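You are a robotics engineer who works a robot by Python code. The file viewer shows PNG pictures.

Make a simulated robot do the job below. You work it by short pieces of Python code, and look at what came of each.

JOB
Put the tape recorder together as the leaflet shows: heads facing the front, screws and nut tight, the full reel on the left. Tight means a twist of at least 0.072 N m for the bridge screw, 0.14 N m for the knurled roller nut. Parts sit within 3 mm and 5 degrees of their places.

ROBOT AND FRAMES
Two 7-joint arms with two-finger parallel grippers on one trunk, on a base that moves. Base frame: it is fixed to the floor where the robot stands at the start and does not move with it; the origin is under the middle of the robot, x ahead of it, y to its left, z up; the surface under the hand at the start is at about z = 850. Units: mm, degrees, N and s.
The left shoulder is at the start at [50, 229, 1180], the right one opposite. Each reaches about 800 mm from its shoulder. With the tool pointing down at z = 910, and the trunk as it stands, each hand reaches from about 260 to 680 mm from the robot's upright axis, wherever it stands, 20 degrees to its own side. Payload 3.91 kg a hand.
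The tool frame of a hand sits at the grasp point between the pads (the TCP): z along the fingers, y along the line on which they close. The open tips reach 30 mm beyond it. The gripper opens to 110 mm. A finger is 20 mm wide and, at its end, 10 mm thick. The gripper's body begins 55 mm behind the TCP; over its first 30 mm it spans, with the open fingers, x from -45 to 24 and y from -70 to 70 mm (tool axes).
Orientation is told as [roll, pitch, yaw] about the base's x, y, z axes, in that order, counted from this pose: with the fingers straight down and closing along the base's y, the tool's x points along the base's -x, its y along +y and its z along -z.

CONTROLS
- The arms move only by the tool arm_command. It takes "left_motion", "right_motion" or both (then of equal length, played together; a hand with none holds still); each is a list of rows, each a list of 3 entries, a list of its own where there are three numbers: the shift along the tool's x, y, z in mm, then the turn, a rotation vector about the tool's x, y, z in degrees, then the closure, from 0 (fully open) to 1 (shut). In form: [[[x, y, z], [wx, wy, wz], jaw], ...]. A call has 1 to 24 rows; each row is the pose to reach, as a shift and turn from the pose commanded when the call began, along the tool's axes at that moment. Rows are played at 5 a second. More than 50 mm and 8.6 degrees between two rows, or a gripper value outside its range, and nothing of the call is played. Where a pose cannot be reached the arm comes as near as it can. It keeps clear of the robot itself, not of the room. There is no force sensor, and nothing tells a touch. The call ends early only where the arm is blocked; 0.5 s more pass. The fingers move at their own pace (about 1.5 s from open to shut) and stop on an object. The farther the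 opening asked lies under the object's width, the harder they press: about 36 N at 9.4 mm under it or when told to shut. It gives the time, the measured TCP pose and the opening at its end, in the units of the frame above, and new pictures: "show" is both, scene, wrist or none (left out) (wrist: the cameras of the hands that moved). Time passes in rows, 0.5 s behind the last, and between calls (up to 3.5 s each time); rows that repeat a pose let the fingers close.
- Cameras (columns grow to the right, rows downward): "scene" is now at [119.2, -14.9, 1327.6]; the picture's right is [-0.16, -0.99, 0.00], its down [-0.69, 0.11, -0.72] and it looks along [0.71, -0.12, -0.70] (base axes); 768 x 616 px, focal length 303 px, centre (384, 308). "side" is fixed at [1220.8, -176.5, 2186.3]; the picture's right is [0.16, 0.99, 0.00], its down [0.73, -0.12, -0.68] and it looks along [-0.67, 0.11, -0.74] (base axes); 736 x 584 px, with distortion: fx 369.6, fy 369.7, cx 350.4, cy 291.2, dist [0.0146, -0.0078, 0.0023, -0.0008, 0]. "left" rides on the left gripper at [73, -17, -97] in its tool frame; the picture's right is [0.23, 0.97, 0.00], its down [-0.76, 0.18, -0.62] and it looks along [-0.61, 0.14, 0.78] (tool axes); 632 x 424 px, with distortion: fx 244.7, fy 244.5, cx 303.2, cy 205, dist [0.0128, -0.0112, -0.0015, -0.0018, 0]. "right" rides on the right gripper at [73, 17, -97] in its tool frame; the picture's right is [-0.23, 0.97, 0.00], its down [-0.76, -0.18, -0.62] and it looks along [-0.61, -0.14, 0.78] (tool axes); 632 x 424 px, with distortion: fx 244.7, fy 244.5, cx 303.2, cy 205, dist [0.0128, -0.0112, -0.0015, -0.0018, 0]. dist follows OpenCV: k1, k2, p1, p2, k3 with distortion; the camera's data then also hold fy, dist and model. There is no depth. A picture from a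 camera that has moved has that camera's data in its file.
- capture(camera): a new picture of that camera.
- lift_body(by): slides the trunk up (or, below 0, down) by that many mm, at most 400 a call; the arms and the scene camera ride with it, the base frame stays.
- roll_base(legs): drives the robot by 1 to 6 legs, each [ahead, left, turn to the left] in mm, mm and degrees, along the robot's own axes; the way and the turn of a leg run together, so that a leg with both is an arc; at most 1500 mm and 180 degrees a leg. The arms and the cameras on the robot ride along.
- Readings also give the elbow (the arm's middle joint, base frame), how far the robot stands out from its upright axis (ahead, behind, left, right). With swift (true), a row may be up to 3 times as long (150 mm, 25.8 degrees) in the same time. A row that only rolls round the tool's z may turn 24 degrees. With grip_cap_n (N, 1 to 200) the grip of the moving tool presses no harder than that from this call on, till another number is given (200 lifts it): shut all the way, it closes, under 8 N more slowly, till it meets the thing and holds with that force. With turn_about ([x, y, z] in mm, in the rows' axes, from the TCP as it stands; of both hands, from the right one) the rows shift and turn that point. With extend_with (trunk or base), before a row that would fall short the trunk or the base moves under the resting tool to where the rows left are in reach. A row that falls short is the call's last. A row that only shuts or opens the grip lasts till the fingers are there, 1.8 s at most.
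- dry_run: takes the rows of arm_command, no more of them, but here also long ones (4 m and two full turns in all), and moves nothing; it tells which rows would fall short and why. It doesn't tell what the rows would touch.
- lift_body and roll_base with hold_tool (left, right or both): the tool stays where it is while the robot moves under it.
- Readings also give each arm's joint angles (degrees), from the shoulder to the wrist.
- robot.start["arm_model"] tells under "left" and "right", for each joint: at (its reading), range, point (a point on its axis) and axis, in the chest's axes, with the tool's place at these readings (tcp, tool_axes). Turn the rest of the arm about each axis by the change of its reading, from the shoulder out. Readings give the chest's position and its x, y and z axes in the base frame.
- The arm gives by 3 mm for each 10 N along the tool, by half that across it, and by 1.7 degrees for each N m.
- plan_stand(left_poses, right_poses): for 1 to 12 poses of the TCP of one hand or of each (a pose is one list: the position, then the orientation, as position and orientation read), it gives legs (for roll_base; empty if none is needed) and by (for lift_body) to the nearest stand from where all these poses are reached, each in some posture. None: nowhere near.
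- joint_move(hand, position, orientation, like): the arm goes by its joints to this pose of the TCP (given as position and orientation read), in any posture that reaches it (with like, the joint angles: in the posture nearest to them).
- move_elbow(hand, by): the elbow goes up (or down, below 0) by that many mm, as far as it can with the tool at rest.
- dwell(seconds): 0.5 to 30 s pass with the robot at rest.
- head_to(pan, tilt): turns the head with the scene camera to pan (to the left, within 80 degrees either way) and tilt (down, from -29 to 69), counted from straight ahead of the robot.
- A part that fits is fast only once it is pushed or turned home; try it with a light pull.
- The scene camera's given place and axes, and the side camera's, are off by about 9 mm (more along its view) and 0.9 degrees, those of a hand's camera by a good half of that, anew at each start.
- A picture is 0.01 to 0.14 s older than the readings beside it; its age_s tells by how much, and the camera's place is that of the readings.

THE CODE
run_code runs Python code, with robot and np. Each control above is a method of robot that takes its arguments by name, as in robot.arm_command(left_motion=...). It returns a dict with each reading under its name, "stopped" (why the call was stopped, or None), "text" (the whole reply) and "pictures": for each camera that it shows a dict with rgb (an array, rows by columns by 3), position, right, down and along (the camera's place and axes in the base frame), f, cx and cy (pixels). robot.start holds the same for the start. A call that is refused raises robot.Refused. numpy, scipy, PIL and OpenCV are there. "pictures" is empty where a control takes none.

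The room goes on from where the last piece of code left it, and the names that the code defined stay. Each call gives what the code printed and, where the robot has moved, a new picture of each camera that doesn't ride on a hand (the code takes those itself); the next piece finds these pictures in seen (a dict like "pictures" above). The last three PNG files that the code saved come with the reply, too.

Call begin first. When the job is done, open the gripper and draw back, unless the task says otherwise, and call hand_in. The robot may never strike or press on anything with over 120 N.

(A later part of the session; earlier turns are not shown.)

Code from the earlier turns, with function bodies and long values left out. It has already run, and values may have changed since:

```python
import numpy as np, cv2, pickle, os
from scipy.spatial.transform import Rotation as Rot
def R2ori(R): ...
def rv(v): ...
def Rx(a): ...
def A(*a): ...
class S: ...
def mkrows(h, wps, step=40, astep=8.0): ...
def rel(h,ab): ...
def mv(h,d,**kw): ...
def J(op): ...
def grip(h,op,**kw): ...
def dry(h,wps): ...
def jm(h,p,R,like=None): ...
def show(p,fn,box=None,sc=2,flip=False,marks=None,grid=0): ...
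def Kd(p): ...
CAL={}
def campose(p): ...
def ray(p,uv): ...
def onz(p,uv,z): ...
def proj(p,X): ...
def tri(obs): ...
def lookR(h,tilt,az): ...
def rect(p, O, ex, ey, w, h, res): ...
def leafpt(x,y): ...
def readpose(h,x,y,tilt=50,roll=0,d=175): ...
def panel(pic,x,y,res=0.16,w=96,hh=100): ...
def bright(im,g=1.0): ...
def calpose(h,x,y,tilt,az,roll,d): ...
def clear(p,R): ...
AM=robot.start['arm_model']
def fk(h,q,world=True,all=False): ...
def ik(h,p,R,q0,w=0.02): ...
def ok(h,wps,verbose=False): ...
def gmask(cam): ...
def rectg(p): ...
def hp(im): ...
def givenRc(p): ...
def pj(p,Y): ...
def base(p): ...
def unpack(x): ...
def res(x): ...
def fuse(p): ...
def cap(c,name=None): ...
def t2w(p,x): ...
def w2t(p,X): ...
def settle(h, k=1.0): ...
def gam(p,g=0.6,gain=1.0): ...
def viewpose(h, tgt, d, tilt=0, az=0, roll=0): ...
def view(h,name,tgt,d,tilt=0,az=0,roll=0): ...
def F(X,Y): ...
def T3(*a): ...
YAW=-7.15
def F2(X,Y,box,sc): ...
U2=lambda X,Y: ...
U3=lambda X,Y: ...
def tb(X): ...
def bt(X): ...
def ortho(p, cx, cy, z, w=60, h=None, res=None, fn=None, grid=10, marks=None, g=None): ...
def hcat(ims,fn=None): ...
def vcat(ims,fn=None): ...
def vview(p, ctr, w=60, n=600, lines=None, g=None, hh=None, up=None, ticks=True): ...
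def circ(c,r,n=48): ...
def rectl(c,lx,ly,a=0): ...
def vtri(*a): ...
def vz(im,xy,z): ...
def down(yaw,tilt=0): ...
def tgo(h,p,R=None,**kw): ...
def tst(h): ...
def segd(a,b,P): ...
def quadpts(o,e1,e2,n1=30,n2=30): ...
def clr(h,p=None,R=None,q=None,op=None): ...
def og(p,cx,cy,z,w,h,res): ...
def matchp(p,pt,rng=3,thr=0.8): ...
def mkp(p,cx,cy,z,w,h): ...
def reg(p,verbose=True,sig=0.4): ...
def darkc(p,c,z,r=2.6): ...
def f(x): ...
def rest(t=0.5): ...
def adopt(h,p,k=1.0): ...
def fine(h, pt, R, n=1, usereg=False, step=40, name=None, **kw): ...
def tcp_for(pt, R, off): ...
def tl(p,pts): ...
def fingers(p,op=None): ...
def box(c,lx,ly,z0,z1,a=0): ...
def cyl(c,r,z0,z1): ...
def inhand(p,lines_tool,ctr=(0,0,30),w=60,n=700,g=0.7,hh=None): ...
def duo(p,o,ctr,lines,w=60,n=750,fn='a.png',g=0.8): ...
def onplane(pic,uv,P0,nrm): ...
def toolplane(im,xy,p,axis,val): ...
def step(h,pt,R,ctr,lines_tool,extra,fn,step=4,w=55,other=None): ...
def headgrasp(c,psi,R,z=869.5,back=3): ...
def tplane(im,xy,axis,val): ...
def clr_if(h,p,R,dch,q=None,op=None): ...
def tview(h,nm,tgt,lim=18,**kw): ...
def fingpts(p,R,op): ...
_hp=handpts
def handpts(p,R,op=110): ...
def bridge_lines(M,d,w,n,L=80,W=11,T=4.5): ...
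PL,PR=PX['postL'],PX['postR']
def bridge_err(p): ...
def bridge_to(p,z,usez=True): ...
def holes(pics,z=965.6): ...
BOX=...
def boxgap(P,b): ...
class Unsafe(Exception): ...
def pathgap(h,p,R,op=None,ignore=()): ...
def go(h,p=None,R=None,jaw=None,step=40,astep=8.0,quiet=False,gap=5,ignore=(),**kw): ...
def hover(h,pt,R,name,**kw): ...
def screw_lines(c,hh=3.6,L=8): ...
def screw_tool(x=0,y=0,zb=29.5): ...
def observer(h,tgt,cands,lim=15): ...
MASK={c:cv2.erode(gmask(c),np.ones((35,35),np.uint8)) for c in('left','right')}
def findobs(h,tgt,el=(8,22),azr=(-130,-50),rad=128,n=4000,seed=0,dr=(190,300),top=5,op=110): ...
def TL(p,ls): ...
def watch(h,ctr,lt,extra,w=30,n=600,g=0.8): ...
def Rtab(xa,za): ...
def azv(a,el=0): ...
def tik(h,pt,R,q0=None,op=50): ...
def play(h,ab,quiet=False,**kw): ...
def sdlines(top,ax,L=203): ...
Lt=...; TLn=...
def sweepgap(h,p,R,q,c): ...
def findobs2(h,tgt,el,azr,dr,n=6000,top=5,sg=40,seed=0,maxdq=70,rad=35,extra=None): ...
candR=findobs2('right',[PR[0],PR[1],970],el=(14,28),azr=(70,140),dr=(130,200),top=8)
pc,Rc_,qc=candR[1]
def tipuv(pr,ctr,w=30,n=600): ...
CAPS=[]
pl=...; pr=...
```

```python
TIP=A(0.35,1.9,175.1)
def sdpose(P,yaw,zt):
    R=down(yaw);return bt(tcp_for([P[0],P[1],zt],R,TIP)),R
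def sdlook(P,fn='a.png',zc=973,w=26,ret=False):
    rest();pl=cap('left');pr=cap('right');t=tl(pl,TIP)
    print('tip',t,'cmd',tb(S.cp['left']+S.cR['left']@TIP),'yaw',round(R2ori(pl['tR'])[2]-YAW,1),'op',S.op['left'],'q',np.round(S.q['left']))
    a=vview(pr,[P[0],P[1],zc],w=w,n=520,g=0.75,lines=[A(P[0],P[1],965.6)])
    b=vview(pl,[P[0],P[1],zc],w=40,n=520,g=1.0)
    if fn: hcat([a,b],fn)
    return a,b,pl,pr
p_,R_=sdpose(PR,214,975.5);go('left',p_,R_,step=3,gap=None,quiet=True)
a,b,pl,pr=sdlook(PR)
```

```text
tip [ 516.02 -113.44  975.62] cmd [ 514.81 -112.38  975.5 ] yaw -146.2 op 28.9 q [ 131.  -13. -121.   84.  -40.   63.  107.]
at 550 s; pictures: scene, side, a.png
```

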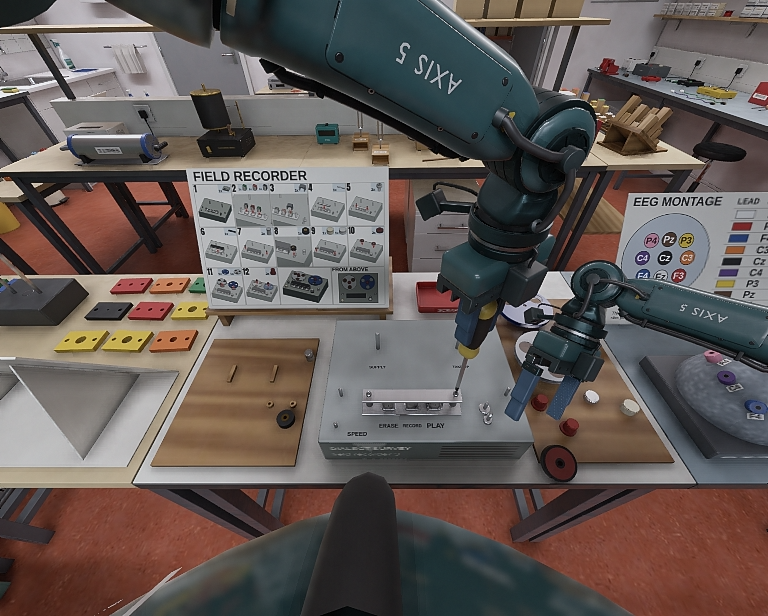

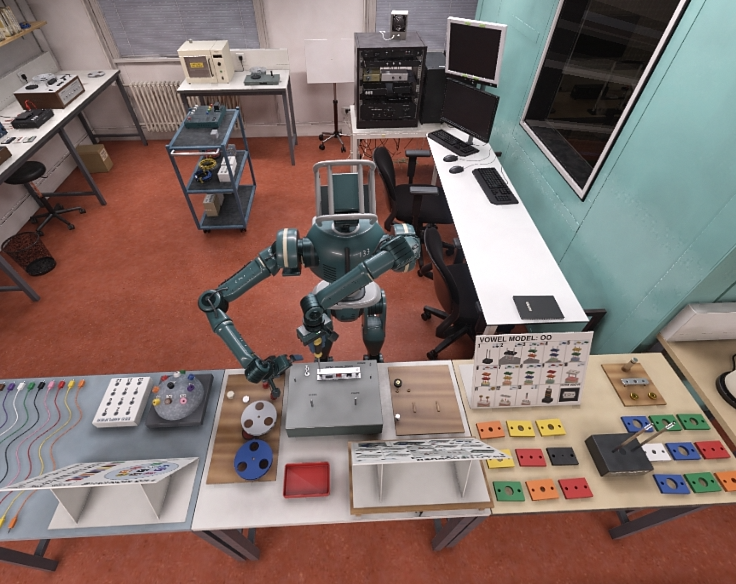

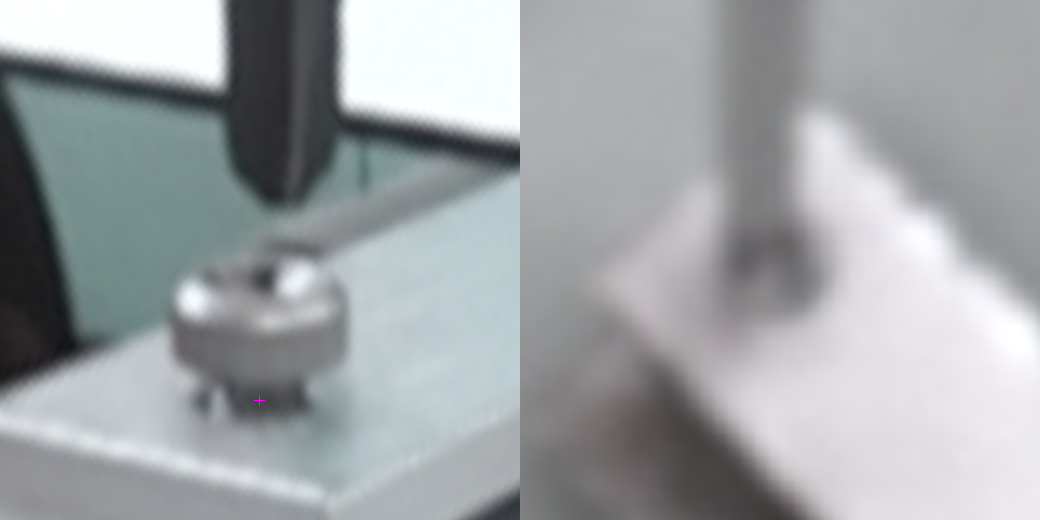

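```python
OFF=A(-1.4,0.4)
def Pc(P): return A(P[0]+OFF[0],P[1]+OFF[1])
p_,R_=sdpose(Pc(PR),214,973.3);go('left',p_,R_,step=2,gap=None,quiet=True)
a,b,pl,pr=sdlook(PR)
```

```text
tip [ 514.24 -113.43  973.56] cmd [ 513.41 -111.98  973.3 ] yaw -146.2 op 28.9 q [ 131.  -13. -121.   85.  -40.   63.  107.]
at 551 s; pictures: scene, side, a.png
```

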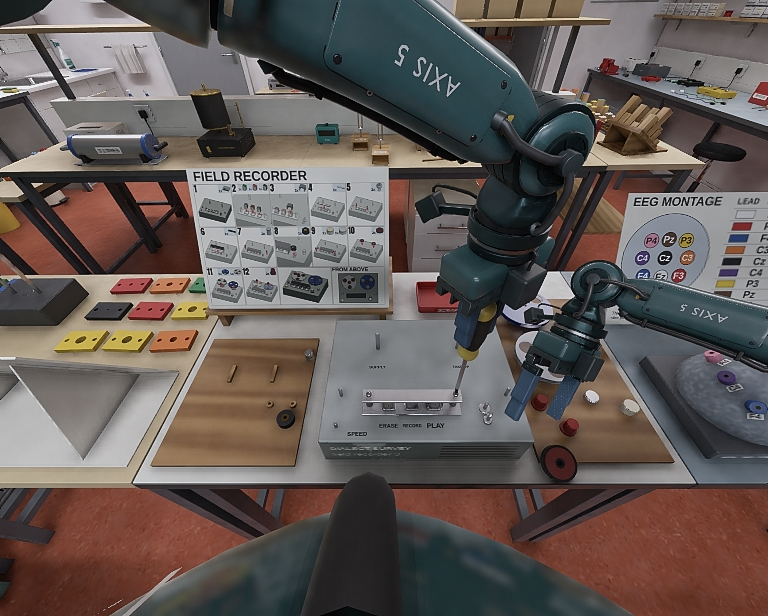

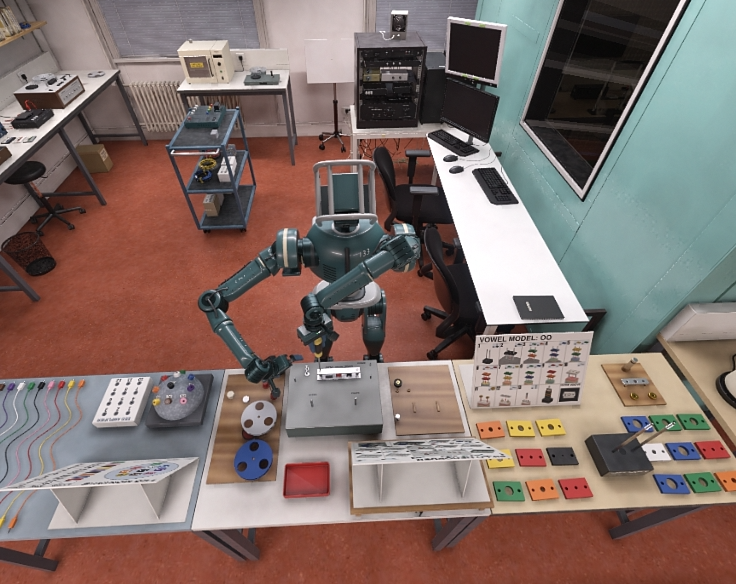

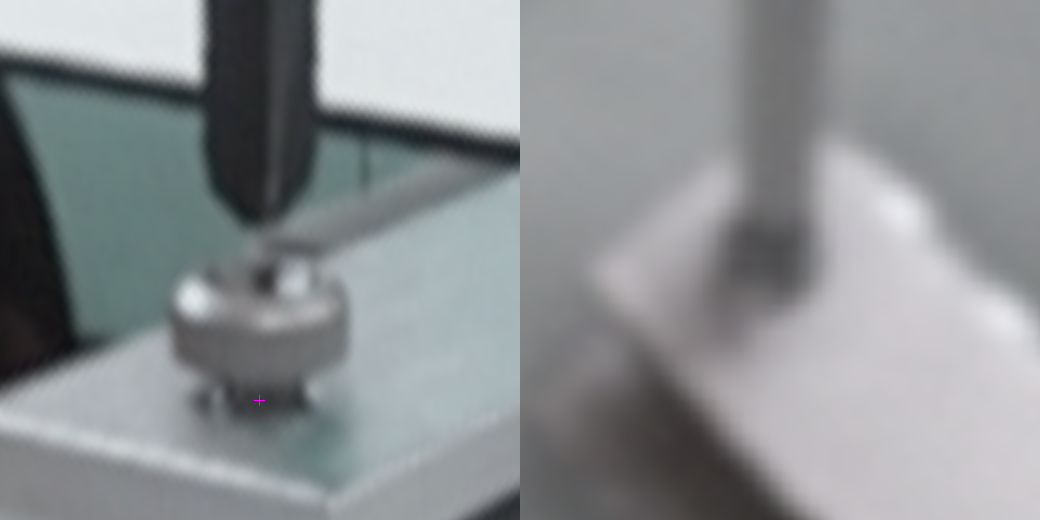

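```python
OFF=A(-1.25,0.2)
ims=[]
for zt in(970,968,966.5):
    p_,R_=sdpose(Pc(PR),214,zt);go('left',p_,R_,step=1,gap=None,quiet=True)
    a,b,pl,pr=sdlook(PR,fn=None);ims.append(a.resize((450,450)))
hcat(ims,'a.png')
```

```text
tip [ 514.47 -113.32  970.41] cmd [ 513.56 -112.18  970.  ] yaw -146.2 op 28.9 q [ 130.  -13. -121.   85.  -41.   62.  107.]
tip [ 514.97 -113.01  969.61] cmd [ 513.56 -112.18  968.  ] yaw -146.1 op 28.9 q [ 130.  -13. -121.   85.  -41.   62.  107.]
tip [ 514.99 -113.03  969.61] cmd [ 513.56 -112.18  966.5 ] yaw -146.1 op 28.9 q [ 130.  -13. -121.   85.  -41.   62.  107.]
at 555 s; pictures: scene, side, a.png
```

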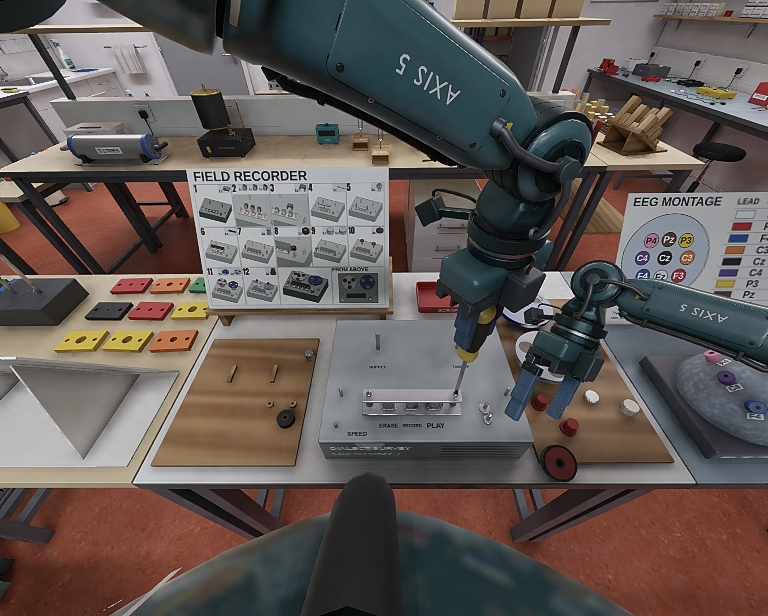

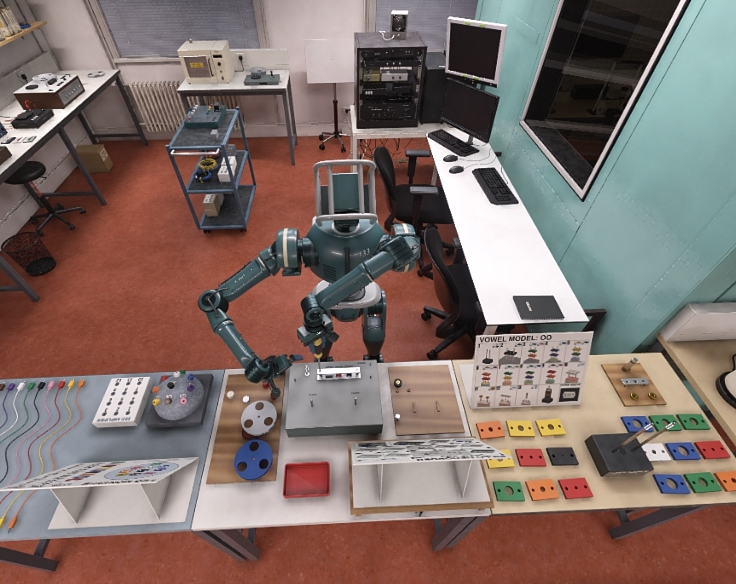

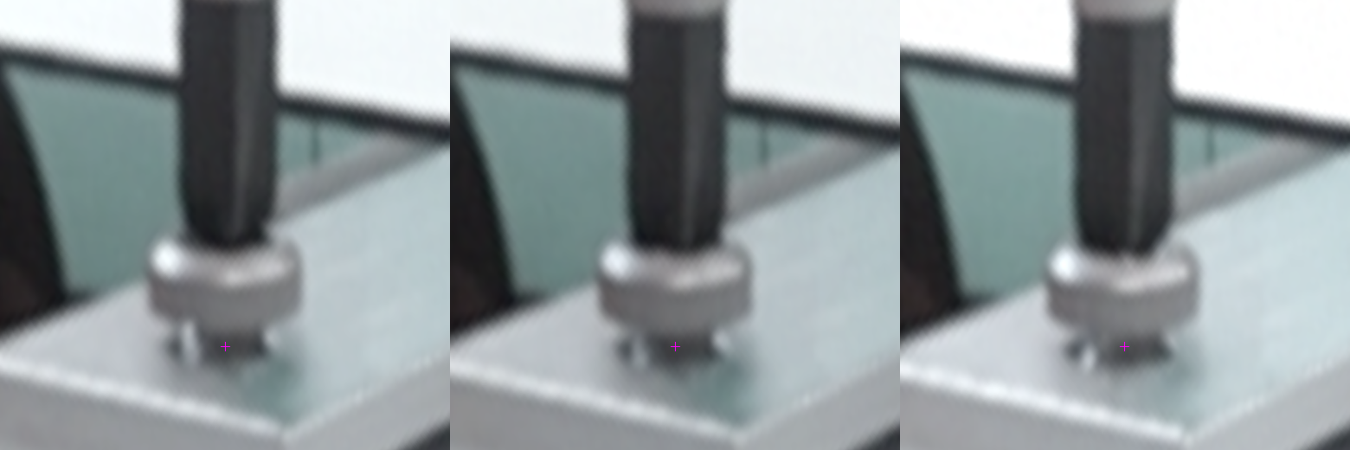

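```python
def drive(P,y0,y1,z0,z1,da=7.5):
    n=max(1,int(np.ceil(abs(y1-y0)/da)));ab=[]
    for i in range(1,n+1):
        p_,R_=sdpose(Pc(P),y0+(y1-y0)*i/n,z0+(z1-z0)*i/n);ab.append((p_,R_,S.jaw['left']))
    return play('left',ab,quiet=True)
ims=[];y=214
for k in range(3):
    drive(PR,y,y-30,966.5,966.5,da=5);y-=30
    a,b,pl,pr=sdlook(PR,fn=None);ims.append(a.resize((450,450)))
hcat(ims,'a.png')
```

```text
tip [ 514.37 -112.97  968.51] cmd [ 513.56 -112.18  966.5 ] yaw 184.0 op 28.9 q [ 126.  -11. -117.   86.  -48.   65.   82.]
tip [ 514.   -114.29  968.57] cmd [ 513.56 -112.18  966.5 ] yaw 154.0 op 28.9 q [ 122.   -9. -112.   85.  -54.   69.   54.]
tip [ 513.76 -113.57  968.39] cmd [ 513.56 -112.18  966.5 ] yaw 123.9 op 28.9 q [ 118.   -8. -108.   85.  -60.   73.   27.]
at 561 s; pictures: scene, side, a.png
```

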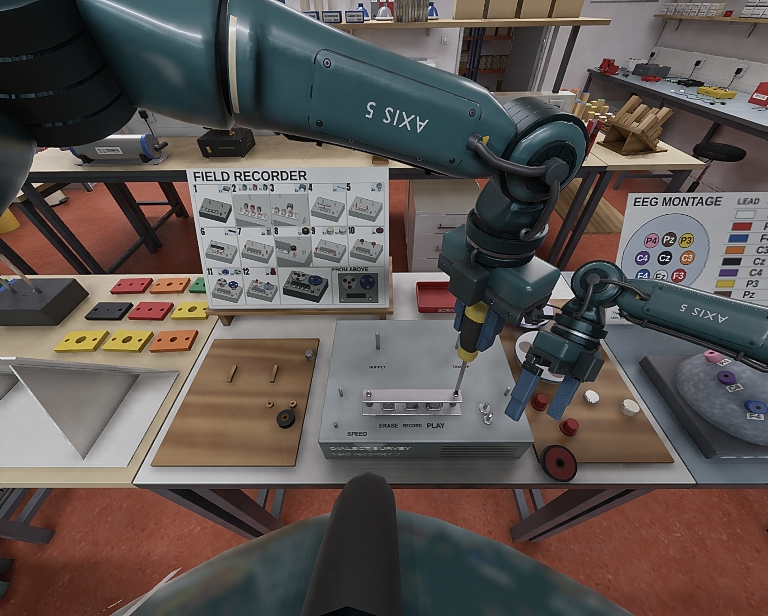

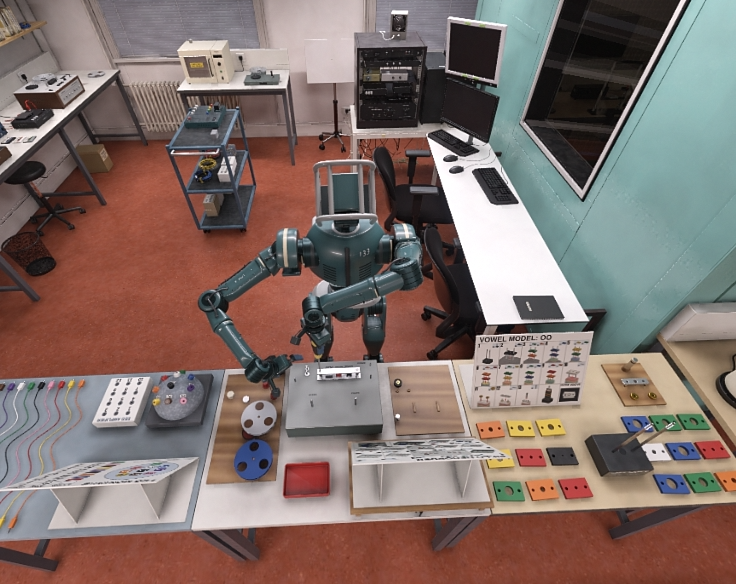

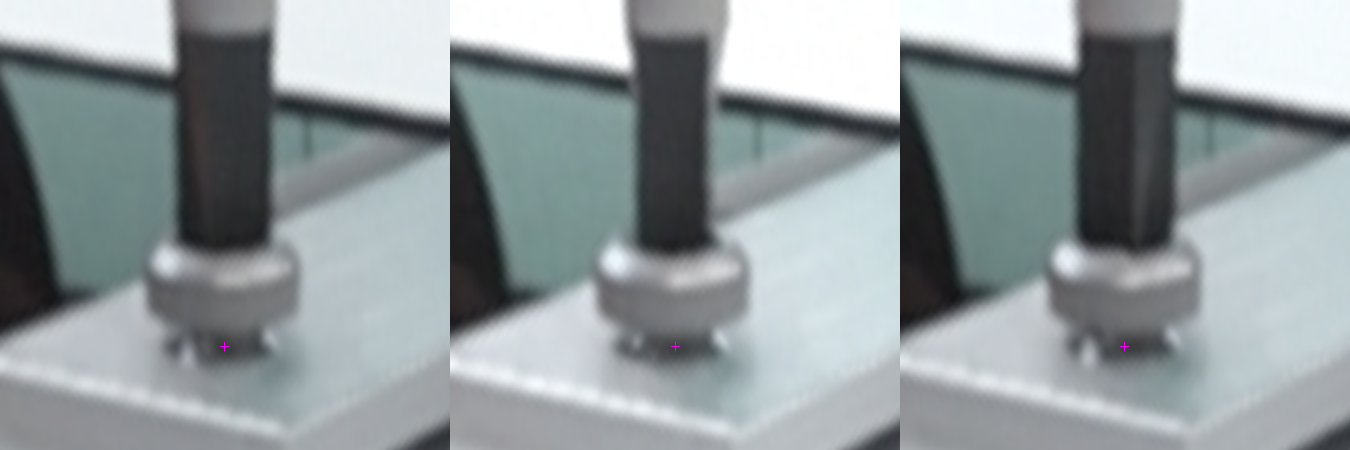

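```python
ims=[];z=965.8
for k in range(2):
    drive(PR,y,y-90,z,z-0.22);y-=90;z-=0.22
    a,b,pl,pr=sdlook(PR,fn=None);ims.append(a)
hcat(ims,'a.png')
```

```text
tip [ 514.22 -112.63  967.73] cmd [ 513.56 -112.18  965.58] yaw 33.9 op 28.9 q [109.  -6. -99.  84. -70.  81. -59.]
tip [ 514.82 -112.    967.94] cmd [ 513.56 -112.18  965.36] yaw -56.1 op 28.9 q [ 103.   -5.  -93.   85.  -77.   87. -147.]
at 568 s; pictures: scene, side, a.png
```

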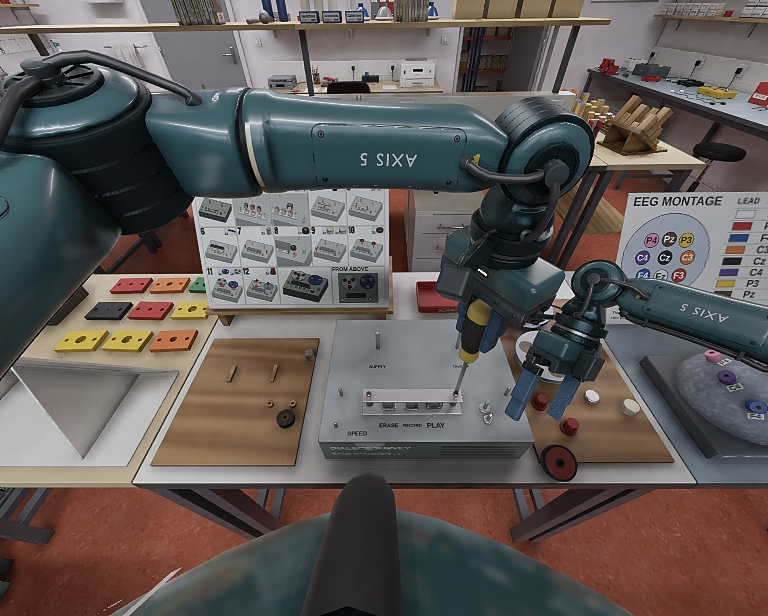

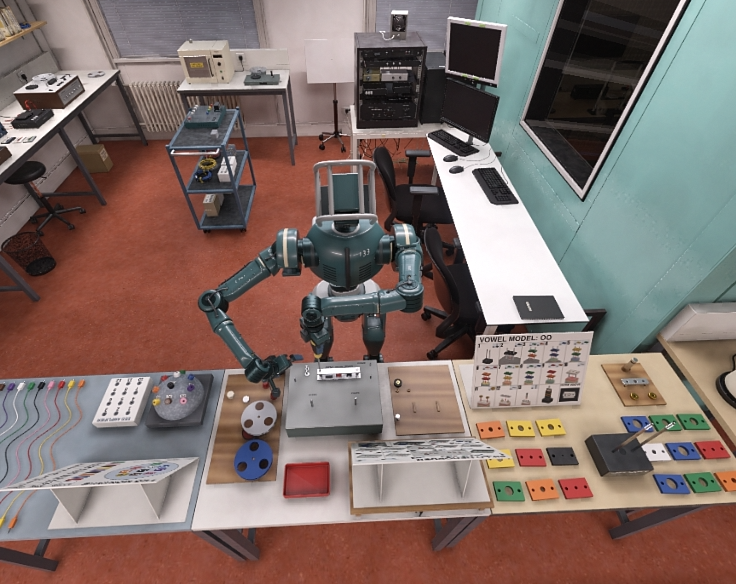

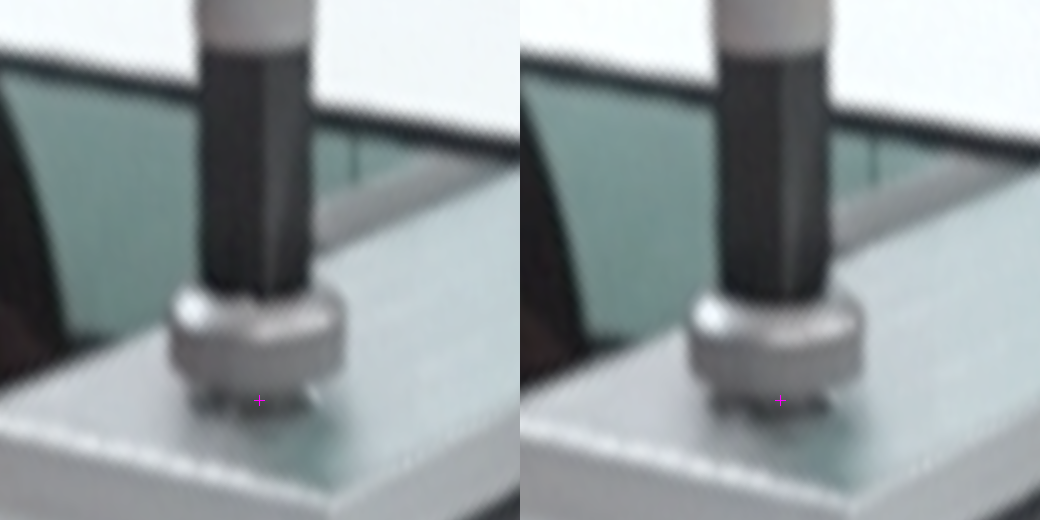

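```python
def shaftz(pr,P):
    # height of the black/silver border on the shaft in the observer picture
    im=vview(pr,[P[0],P[1],982],w=20,n=400);g=np.array(im.convert('L')).astype(float)[:,175:225].mean(1);d=np.diff(cv2.GaussianBlur(g[:,None],(0,0),3).ravel())
    j=int(np.argmin(d[:330]));j2=j+0.5*(d[j-1]-d[j+1])/(d[j-1]-2*d[j]+d[j+1]) if 0<j<329 else j
    o=tb(campose(pr)[0]);ce=np.hypot(o[0]-P[0],o[1]-P[1])/np.linalg.norm(o-A(P[0],P[1],982))
    return round(982-(j2-200)/20/ce,2)
def rewind(P,y0,y1,zup=976):
    p_,R_=sdpose(Pc(P),y0,zup);go('left',p_,R_,step=3,gap=None,quiet=True)
    drive(P,y0,y1,zup,zup,da=8.5)
def insert(P,y,z):
    p_,R_=sdpose(Pc(P),y,z);go('left',p_,R_,step=1.5,gap=None,quiet=True)
print(shaftz(pr,PR))
rewind(PR,-56,214);a0,b,pl,pr=sdlook(PR,fn=None)
z=965.2;insert(PR,214,z);a1,b,pl,pr=sdlook(PR,fn=None);print(shaftz(pr,PR))
ims=[a0,a1];y=214
for k in range(3):
    drive(PR,y,y-90,z,z-0.25);y-=90;z-=0.25
    a,b,pl,pr=sdlook(PR,fn=None);ims.append(a);print(shaftz(pr,PR))
hcat([i.crop((120,0,400,520)) for i in ims],'a.png')
```

```text
983.6
tip [ 514.25 -113.45  975.96] cmd [ 513.56 -112.18  976.  ] yaw -146.1 op 28.9 q [ 131.  -13. -121.   85.  -40.   63.  107.]
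tip [ 514.75 -114.08  967.77] cmd [ 513.56 -112.18  965.2 ] yaw -146.0 op 28.9 q [ 128.  -12. -119.   85.  -44.   63.  109.]
983.28
tip [ 512.99 -114.36  967.66] cmd [ 513.56 -112.18  964.95] yaw 124.3 op 28.9 q [ 116.   -7. -107.   85.  -61.   74.   28.]
983.07
tip [ 514.15 -112.72  967.52] cmd [ 513.56 -112.18  964.7 ] yaw 34.2 op 28.9 q [108.  -6. -98.  84. -72.  82. -59.]
982.89
tip [ 514.21 -112.01  967.33] cmd [ 513.56 -112.18  964.45] yaw -55.8 op 28.9 q [ 102.   -5.  -92.   85.  -78.   88. -147.]
982.74
at 589 s; pictures: scene, side, a.png
```

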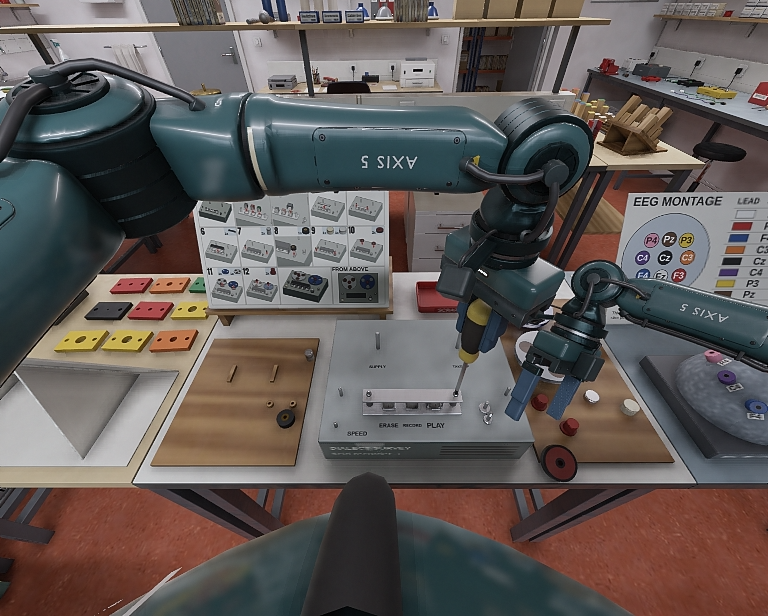

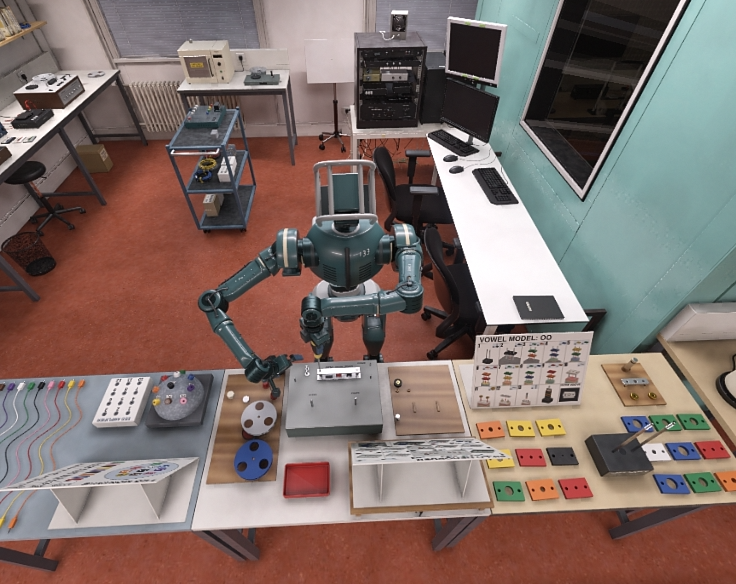

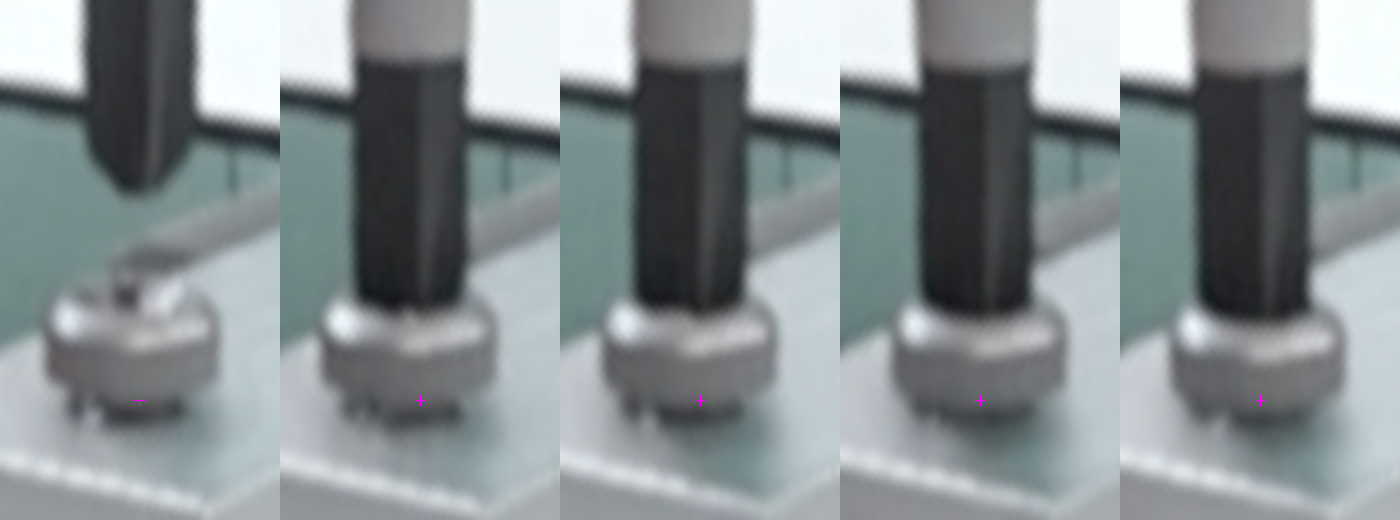

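```python
OBSFIX={}
def capfix(c):
    p=cap(c)
    if c in OBSFIX and np.linalg.norm(p['tp']-OBSFIX[c][0])<2.5 and np.linalg.norm(A(*p['chest'])-OBSFIX[c][2])<1.5: p['tp'],p['tR']=OBSFIX[c][:2]
    else: OBSFIX[c]=(p['tp'].copy(),p['tR'].copy(),A(*p['chest']));print('new observer pose')
    return p
o=CAPS[0][2];OBSFIX['right']=(o['tp'].copy(),o['tR'].copy(),A(*o['chest']))
def sdlook(P,fn='a.png',zc=973,w=26):
    rest();pl=cap('left');pr=capfix('right');t=tl(pl,TIP)
    print('tip',t,'cmd z',round(tb(S.cp['left']+S.cR['left']@TIP)[2],2),'yaw',round(R2ori(pl['tR'])[2]-YAW,1),'op',S.op['left'],'shaft',shaftz(pr,P))
    a=vview(pr,[P[0],P[1],zc],w=w,n=520,g=0.75,lines=[A(P[0],P[1],965.6)])
    b=vview(pl,[P[0],P[1],zc],w=40,n=520,g=1.0)
    if fn: hcat([a,b],fn)
    return a,b,pl,pr
go('left',quiet=True,grip_cap_n=13)
a0,b,pl0,pr=sdlook(PR,fn=None)
rewind(PR,-56,214)
z=964.6;insert(PR,214,z);a1,b,pl,pr=sdlook(PR,fn=None)
ims=[a0,a1];y=214
for k in range(6):
    drive(PR,y,y-45,z,z-0.1);y-=45;z-=0.1
    a,b,pl,pr=sdlook(PR,fn=None)
    if k%2: ims.append(a)
    if S.op['left']>29.9: break
hcat([i.crop((120,0,400,520)) for i in ims],'a.png')
hcat([vview(q_,tl(q_,[0,0,40]),w=70,hh=120,n=400,up=tb(q_['tR']@A(-1,0,0))) for q_ in(pl0,pl)],'b.png')
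```

```text
tip [ 513.94 -112.08  967.35] cmd z 964.45 yaw -56.2 op 29.1 shaft 982.68
new observer pose
tip [ 514.39 -114.25  967.71] cmd z 964.6 yaw -146.2 op 29.1 shaft 983.15
tip [ 513.48 -114.39  967.42] cmd z 964.5 yaw 169.0 op 29.1 shaft 982.84
new observer pose
tip [ 513.66 -113.39  967.13] cmd z 964.4 yaw 123.8 op 29.1 shaft 982.62
tip [ 513.29 -112.99  966.52] cmd z 964.3 yaw 78.7 op 29.1 shaft 982.52
new observer pose
tip [ 514.36 -112.11  966.62] cmd z 964.2 yaw 34.0 op 29.1 shaft 982.75
tip [ 514.59 -112.03  967.14] cmd z 964.1 yaw -11.2 op 29.1 shaft 982.75
tip [ 514.95 -112.22  967.05] cmd z 964.0 yaw -55.9 op 29.1 shaft 982.73
at 613 s; pictures: scene, side, a.png, b.png
```

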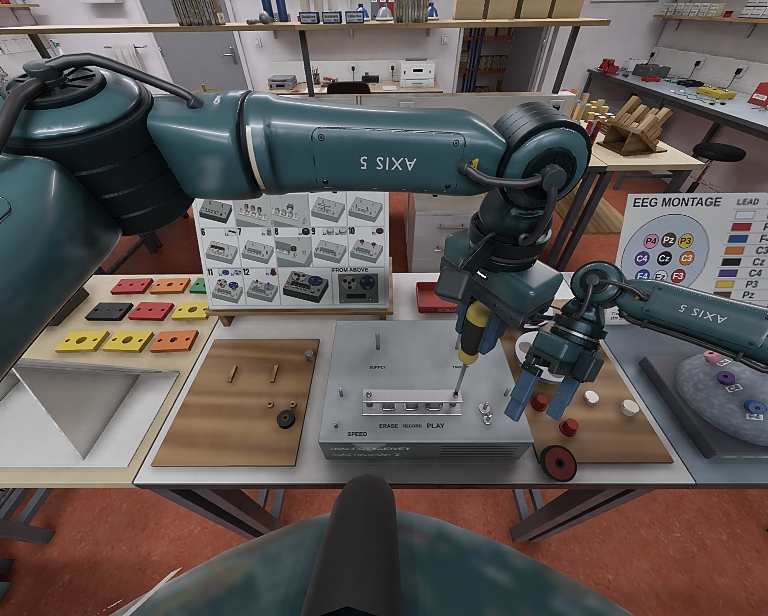

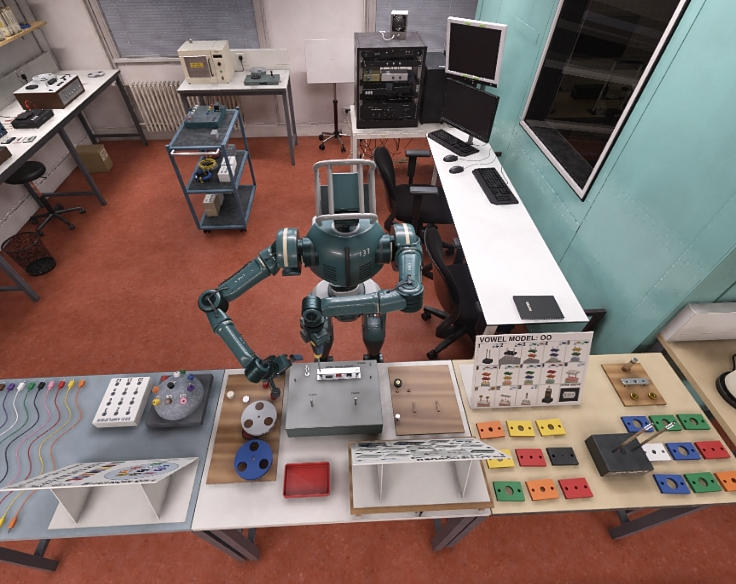

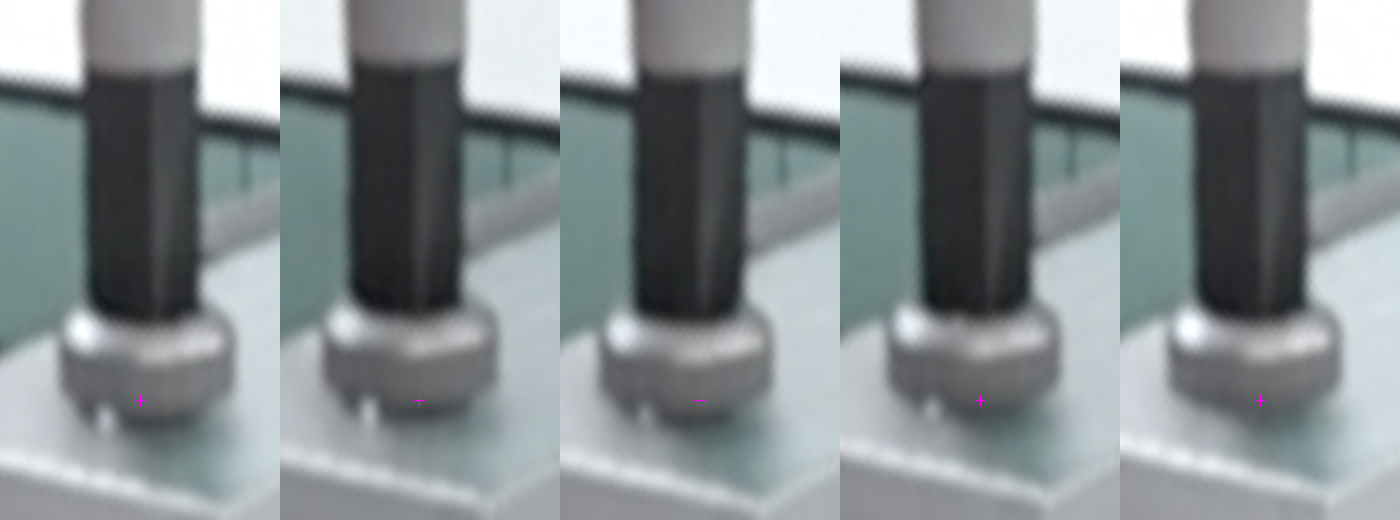

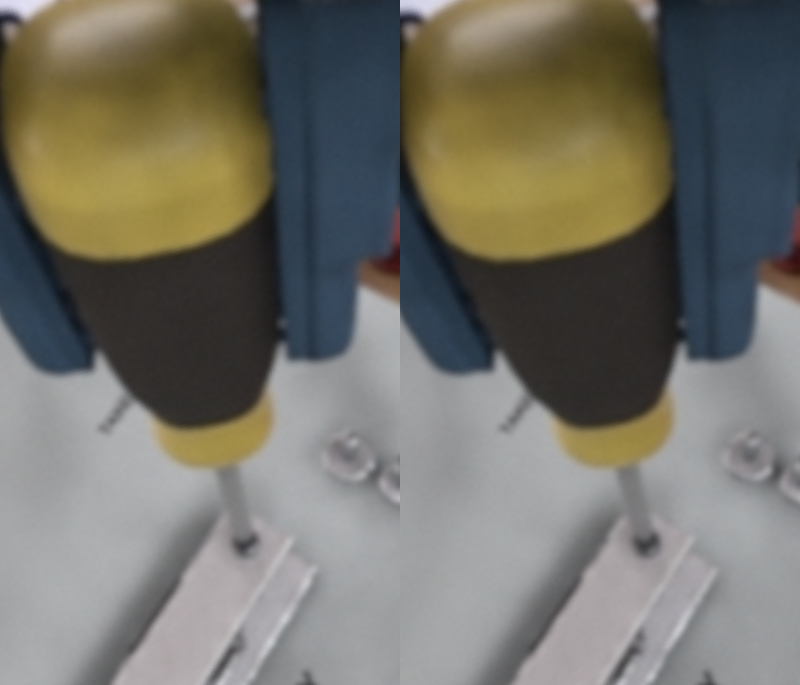

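```python
REF={}
def setref(pr,P,static):
    REF.update(pr=pr,P=P,static=static)
def aligned(pr):
    # same pose as the reference; residual image shift from a static patch
    q=dict(pr);r=REF['pr'];q['tp'],q['tR']=r['tp'].copy(),r['tR'].copy();P=REF['P']
    c=REF['static'];f=lambda p_,w,n:cv2.GaussianBlur(np.array(vview(p_,c,w=w,n=n).convert('L')).astype(np.float32),(0,0),2)
    T=f(r,10,200);I=f(q,14,280);m=cv2.matchTemplate(I,T,cv2.TM_CCOEFF_NORMED);j,i=np.unravel_index(m.argmax(),m.shape)
    o=campose(r)[0];a=bt(c)-o;a/=np.linalg.norm(a);rr=np.cross(a,[0,0,1]);rr/=np.linalg.norm(rr);dn=np.cross(a,rr)
    q['tp']=q['tp']-(rr*(i-40)+dn*(j-40))/20.
    return q,(i-40,j-40,round(float(m.max()),2))
LOG=[]
def sdlook(P,fn='a.png',zc=973,w=26):
    rest();pl=cap('left');pr,sh=aligned(cap('right'));t=tl(pl,TIP);LOG.append((pl,pr))
    print('tip',t,'cmd z',round(tb(S.cp['left']+S.cR['left']@TIP)[2],2),'yaw',round(R2ori(pl['tR'])[2]-YAW,1),'op',S.op['left'],'shaft',shaftz(pr,P),sh)
    a=vview(pr,[P[0],P[1],zc],w=w,n=520,g=0.75,lines=[A(P[0],P[1],965.6)])
    b=vview(pl,[P[0],P[1],zc],w=40,n=520,g=1.0)
    if fn: hcat([a,b],fn)
    return a,b,pl,pr
setref(CAPS[0][2],PR,A(525.9,-122.4,963.5))
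a0,b,pl0,pr=sdlook(PR,fn=None)
rewind(PR,-56,214)
z=964.0;insert(PR,214,z);a1,b,pl,pr=sdlook(PR,fn=None)
ims=[a0,a1];y=214
for k in range(6):
    drive(PR,y,y-45,z,z-0.1);y-=45;z-=0.1
    a,b,pl,pr=sdlook(PR,fn=None)
    if k%2: ims.append(a)
    if S.op['left']>29.7: ims.append(a);break
hcat([i.crop((120,0,400,520)) for i in ims],'a.png')
hcat([vview(q_,tl(q_,[0,0,40]),w=70,hh=120,n=400,up=tb(q_['tR']@A(-1,0,0))) for q_ in(pl0,pl)]+[vview(pr,REF['static'],w=10,n=200)],'b.png')
```

```text
tip [ 514.95 -112.41  967.05] cmd z 964.0 yaw -55.9 op 29.1 shaft 982.55 (np.int64(6), np.int64(10), 0.95)
tip [ 515.4  -113.99  966.02] cmd z 964.0 yaw -146.1 op 29.1 shaft 982.66 (np.int64(7), np.int64(8), 0.95)
tip [ 514.02 -114.01  966.11] cmd z 963.9 yaw 168.9 op 29.1 shaft 982.35 (np.int64(7), np.int64(6), 0.99)
tip [ 513.82 -113.58  966.88] cmd z 963.8 yaw 124.1 op 29.1 shaft 982.23 (np.int64(6), np.int64(8), 0.98)
tip [ 513.99 -112.76  966.67] cmd z 963.7 yaw 79.0 op 29.1 shaft 981.97 (np.int64(7), np.int64(8), 0.99)
tip [ 514.03 -112.37  966.82] cmd z 963.6 yaw 34.0 op 29.1 shaft 982.01 (np.int64(6), np.int64(11), 0.95)
tip [ 514.29 -112.14  966.52] cmd z 963.5 yaw -10.9 op 29.1 shaft 981.91 (np.int64(6), np.int64(8), 0.99)
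tip [ 514.91 -112.12  966.66] cmd z 963.4 yaw -56.0 op 29.1 shaft 981.88 (np.int64(6), np.int64(8), 0.99)
at 636 s; pictures: scene, side, a.png, b.png
```

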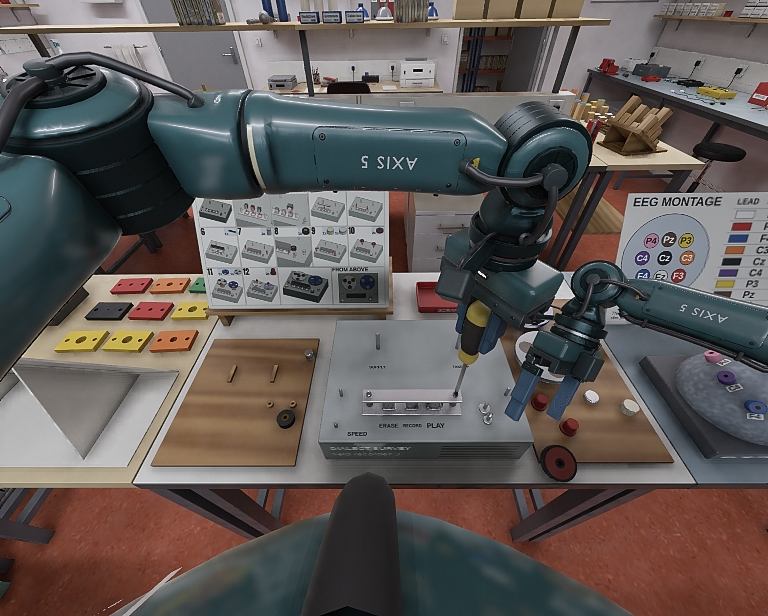

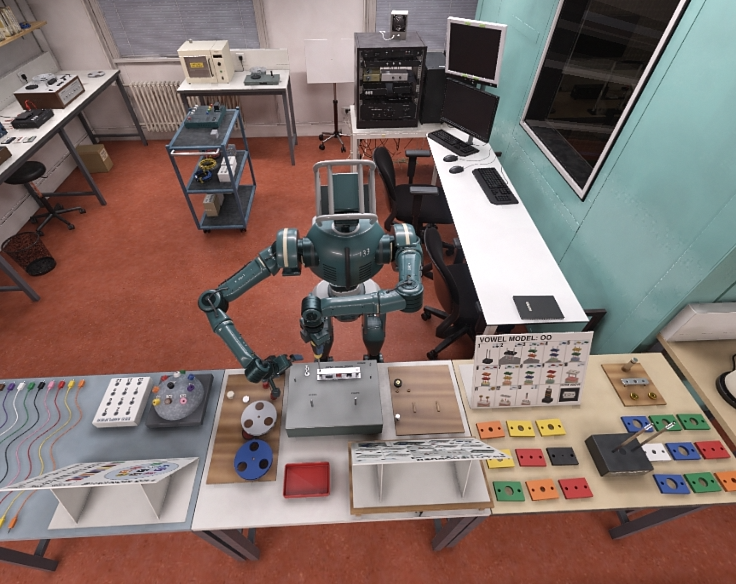

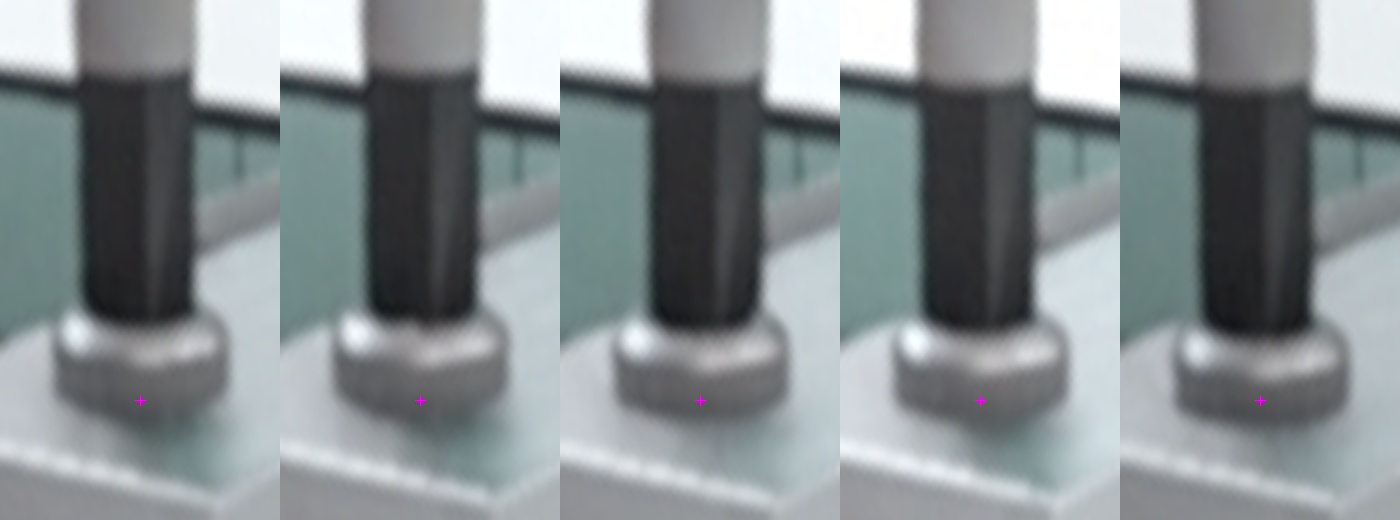

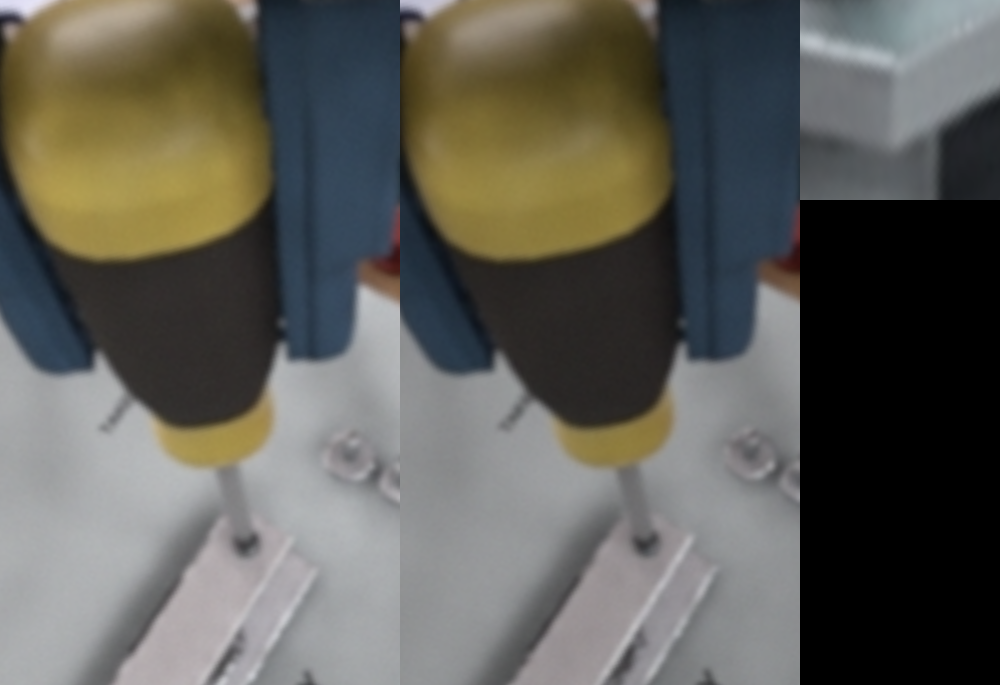

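```python
rewind(PR,-56,214)
z=963.3;insert(PR,214,z);a1,b,pl,pr=sdlook(PR,fn=None)
ims=[a1];y=214;sh0=shaftz(pr,PR)
for k in range(12):
    drive(PR,y,y-22.5,z,z-0.03,da=5.7);y-=22.5;z-=0.03
    a,b,pl,pr=sdlook(PR,fn=None);ims.append(a)
    if S.op['left']>29.6 or shaftz(pr,PR)>sh0+0.6: break
print(y)
ims2=[i.crop((150,0,370,520)) for i in ims]
vcat([hcat(ims2[:7])]+([hcat(ims2[7:])] if len(ims2)>7 else []),'a.png')
hcat([vview(q_,tl(q_,[0,0,40]),w=70,hh=120,n=400,up=tb(q_['tR']@A(-1,0,0))) for q_ in(pl0,pl)],'b.png')
```

```text
tip [ 514.32 -113.61  965.85] cmd z 963.3 yaw -146.0 op 29.1 shaft 981.91 (np.int64(7), np.int64(4), 0.99)
tip [ 514.37 -114.47  965.88] cmd z 963.27 yaw -168.4 op 29.1 shaft 981.85 (np.int64(7), np.int64(7), 0.98)
tip [ 514.22 -113.98  966.11] cmd z 963.24 yaw 169.1 op 29.1 shaft 981.74 (np.int64(6), np.int64(7), 0.99)
tip [ 514.2  -113.34  966.02] cmd z 963.21 yaw 146.3 op 29.1 shaft 981.7 (np.int64(7), np.int64(8), 0.99)
tip [ 513.31 -114.37  965.71] cmd z 963.18 yaw 124.2 op 29.1 shaft 981.62 (np.int64(7), np.int64(8), 0.99)
tip [ 513.5  -113.14  965.33] cmd z 963.15 yaw 101.7 op 29.1 shaft 981.58 (np.int64(8), np.int64(9), 0.98)
tip [ 512.82 -113.1   965.69] cmd z 963.12 yaw 79.2 op 29.1 shaft 981.55 (np.int64(9), np.int64(9), 0.99)
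tip [ 513.15 -112.28  965.41] cmd z 963.09 yaw 56.7 op 29.1 shaft 981.57 (np.int64(9), np.int64(10), 0.99)
tip [ 512.91 -112.54  965.8 ] cmd z 963.06 yaw 33.9 op 29.1 shaft 981.62 (np.int64(9), np.int64(11), 0.98)
tip [ 513.49 -111.68  965.32] cmd z 963.03 yaw 11.5 op 29.1 shaft 981.75 (np.int64(8), np.int64(14), 0.96)
tip [ 513.81 -112.35  965.69] cmd z 963.0 yaw -10.9 op 29.1 shaft 981.67 (np.int64(9), np.int64(12), 0.99)
tip [ 514.96 -112.54  965.83] cmd z 962.97 yaw -33.1 op 29.1 shaft 981.72 (np.int64(10), np.int64(12), 0.98)
tip [ 515.26 -112.9   965.6 ] cmd z 962.94 yaw -55.5 op 29.1 shaft 981.79 (np.int64(10), np.int64(13), 0.98)
-56.0
at 668 s; pictures: scene, side, a.png, b.png
```

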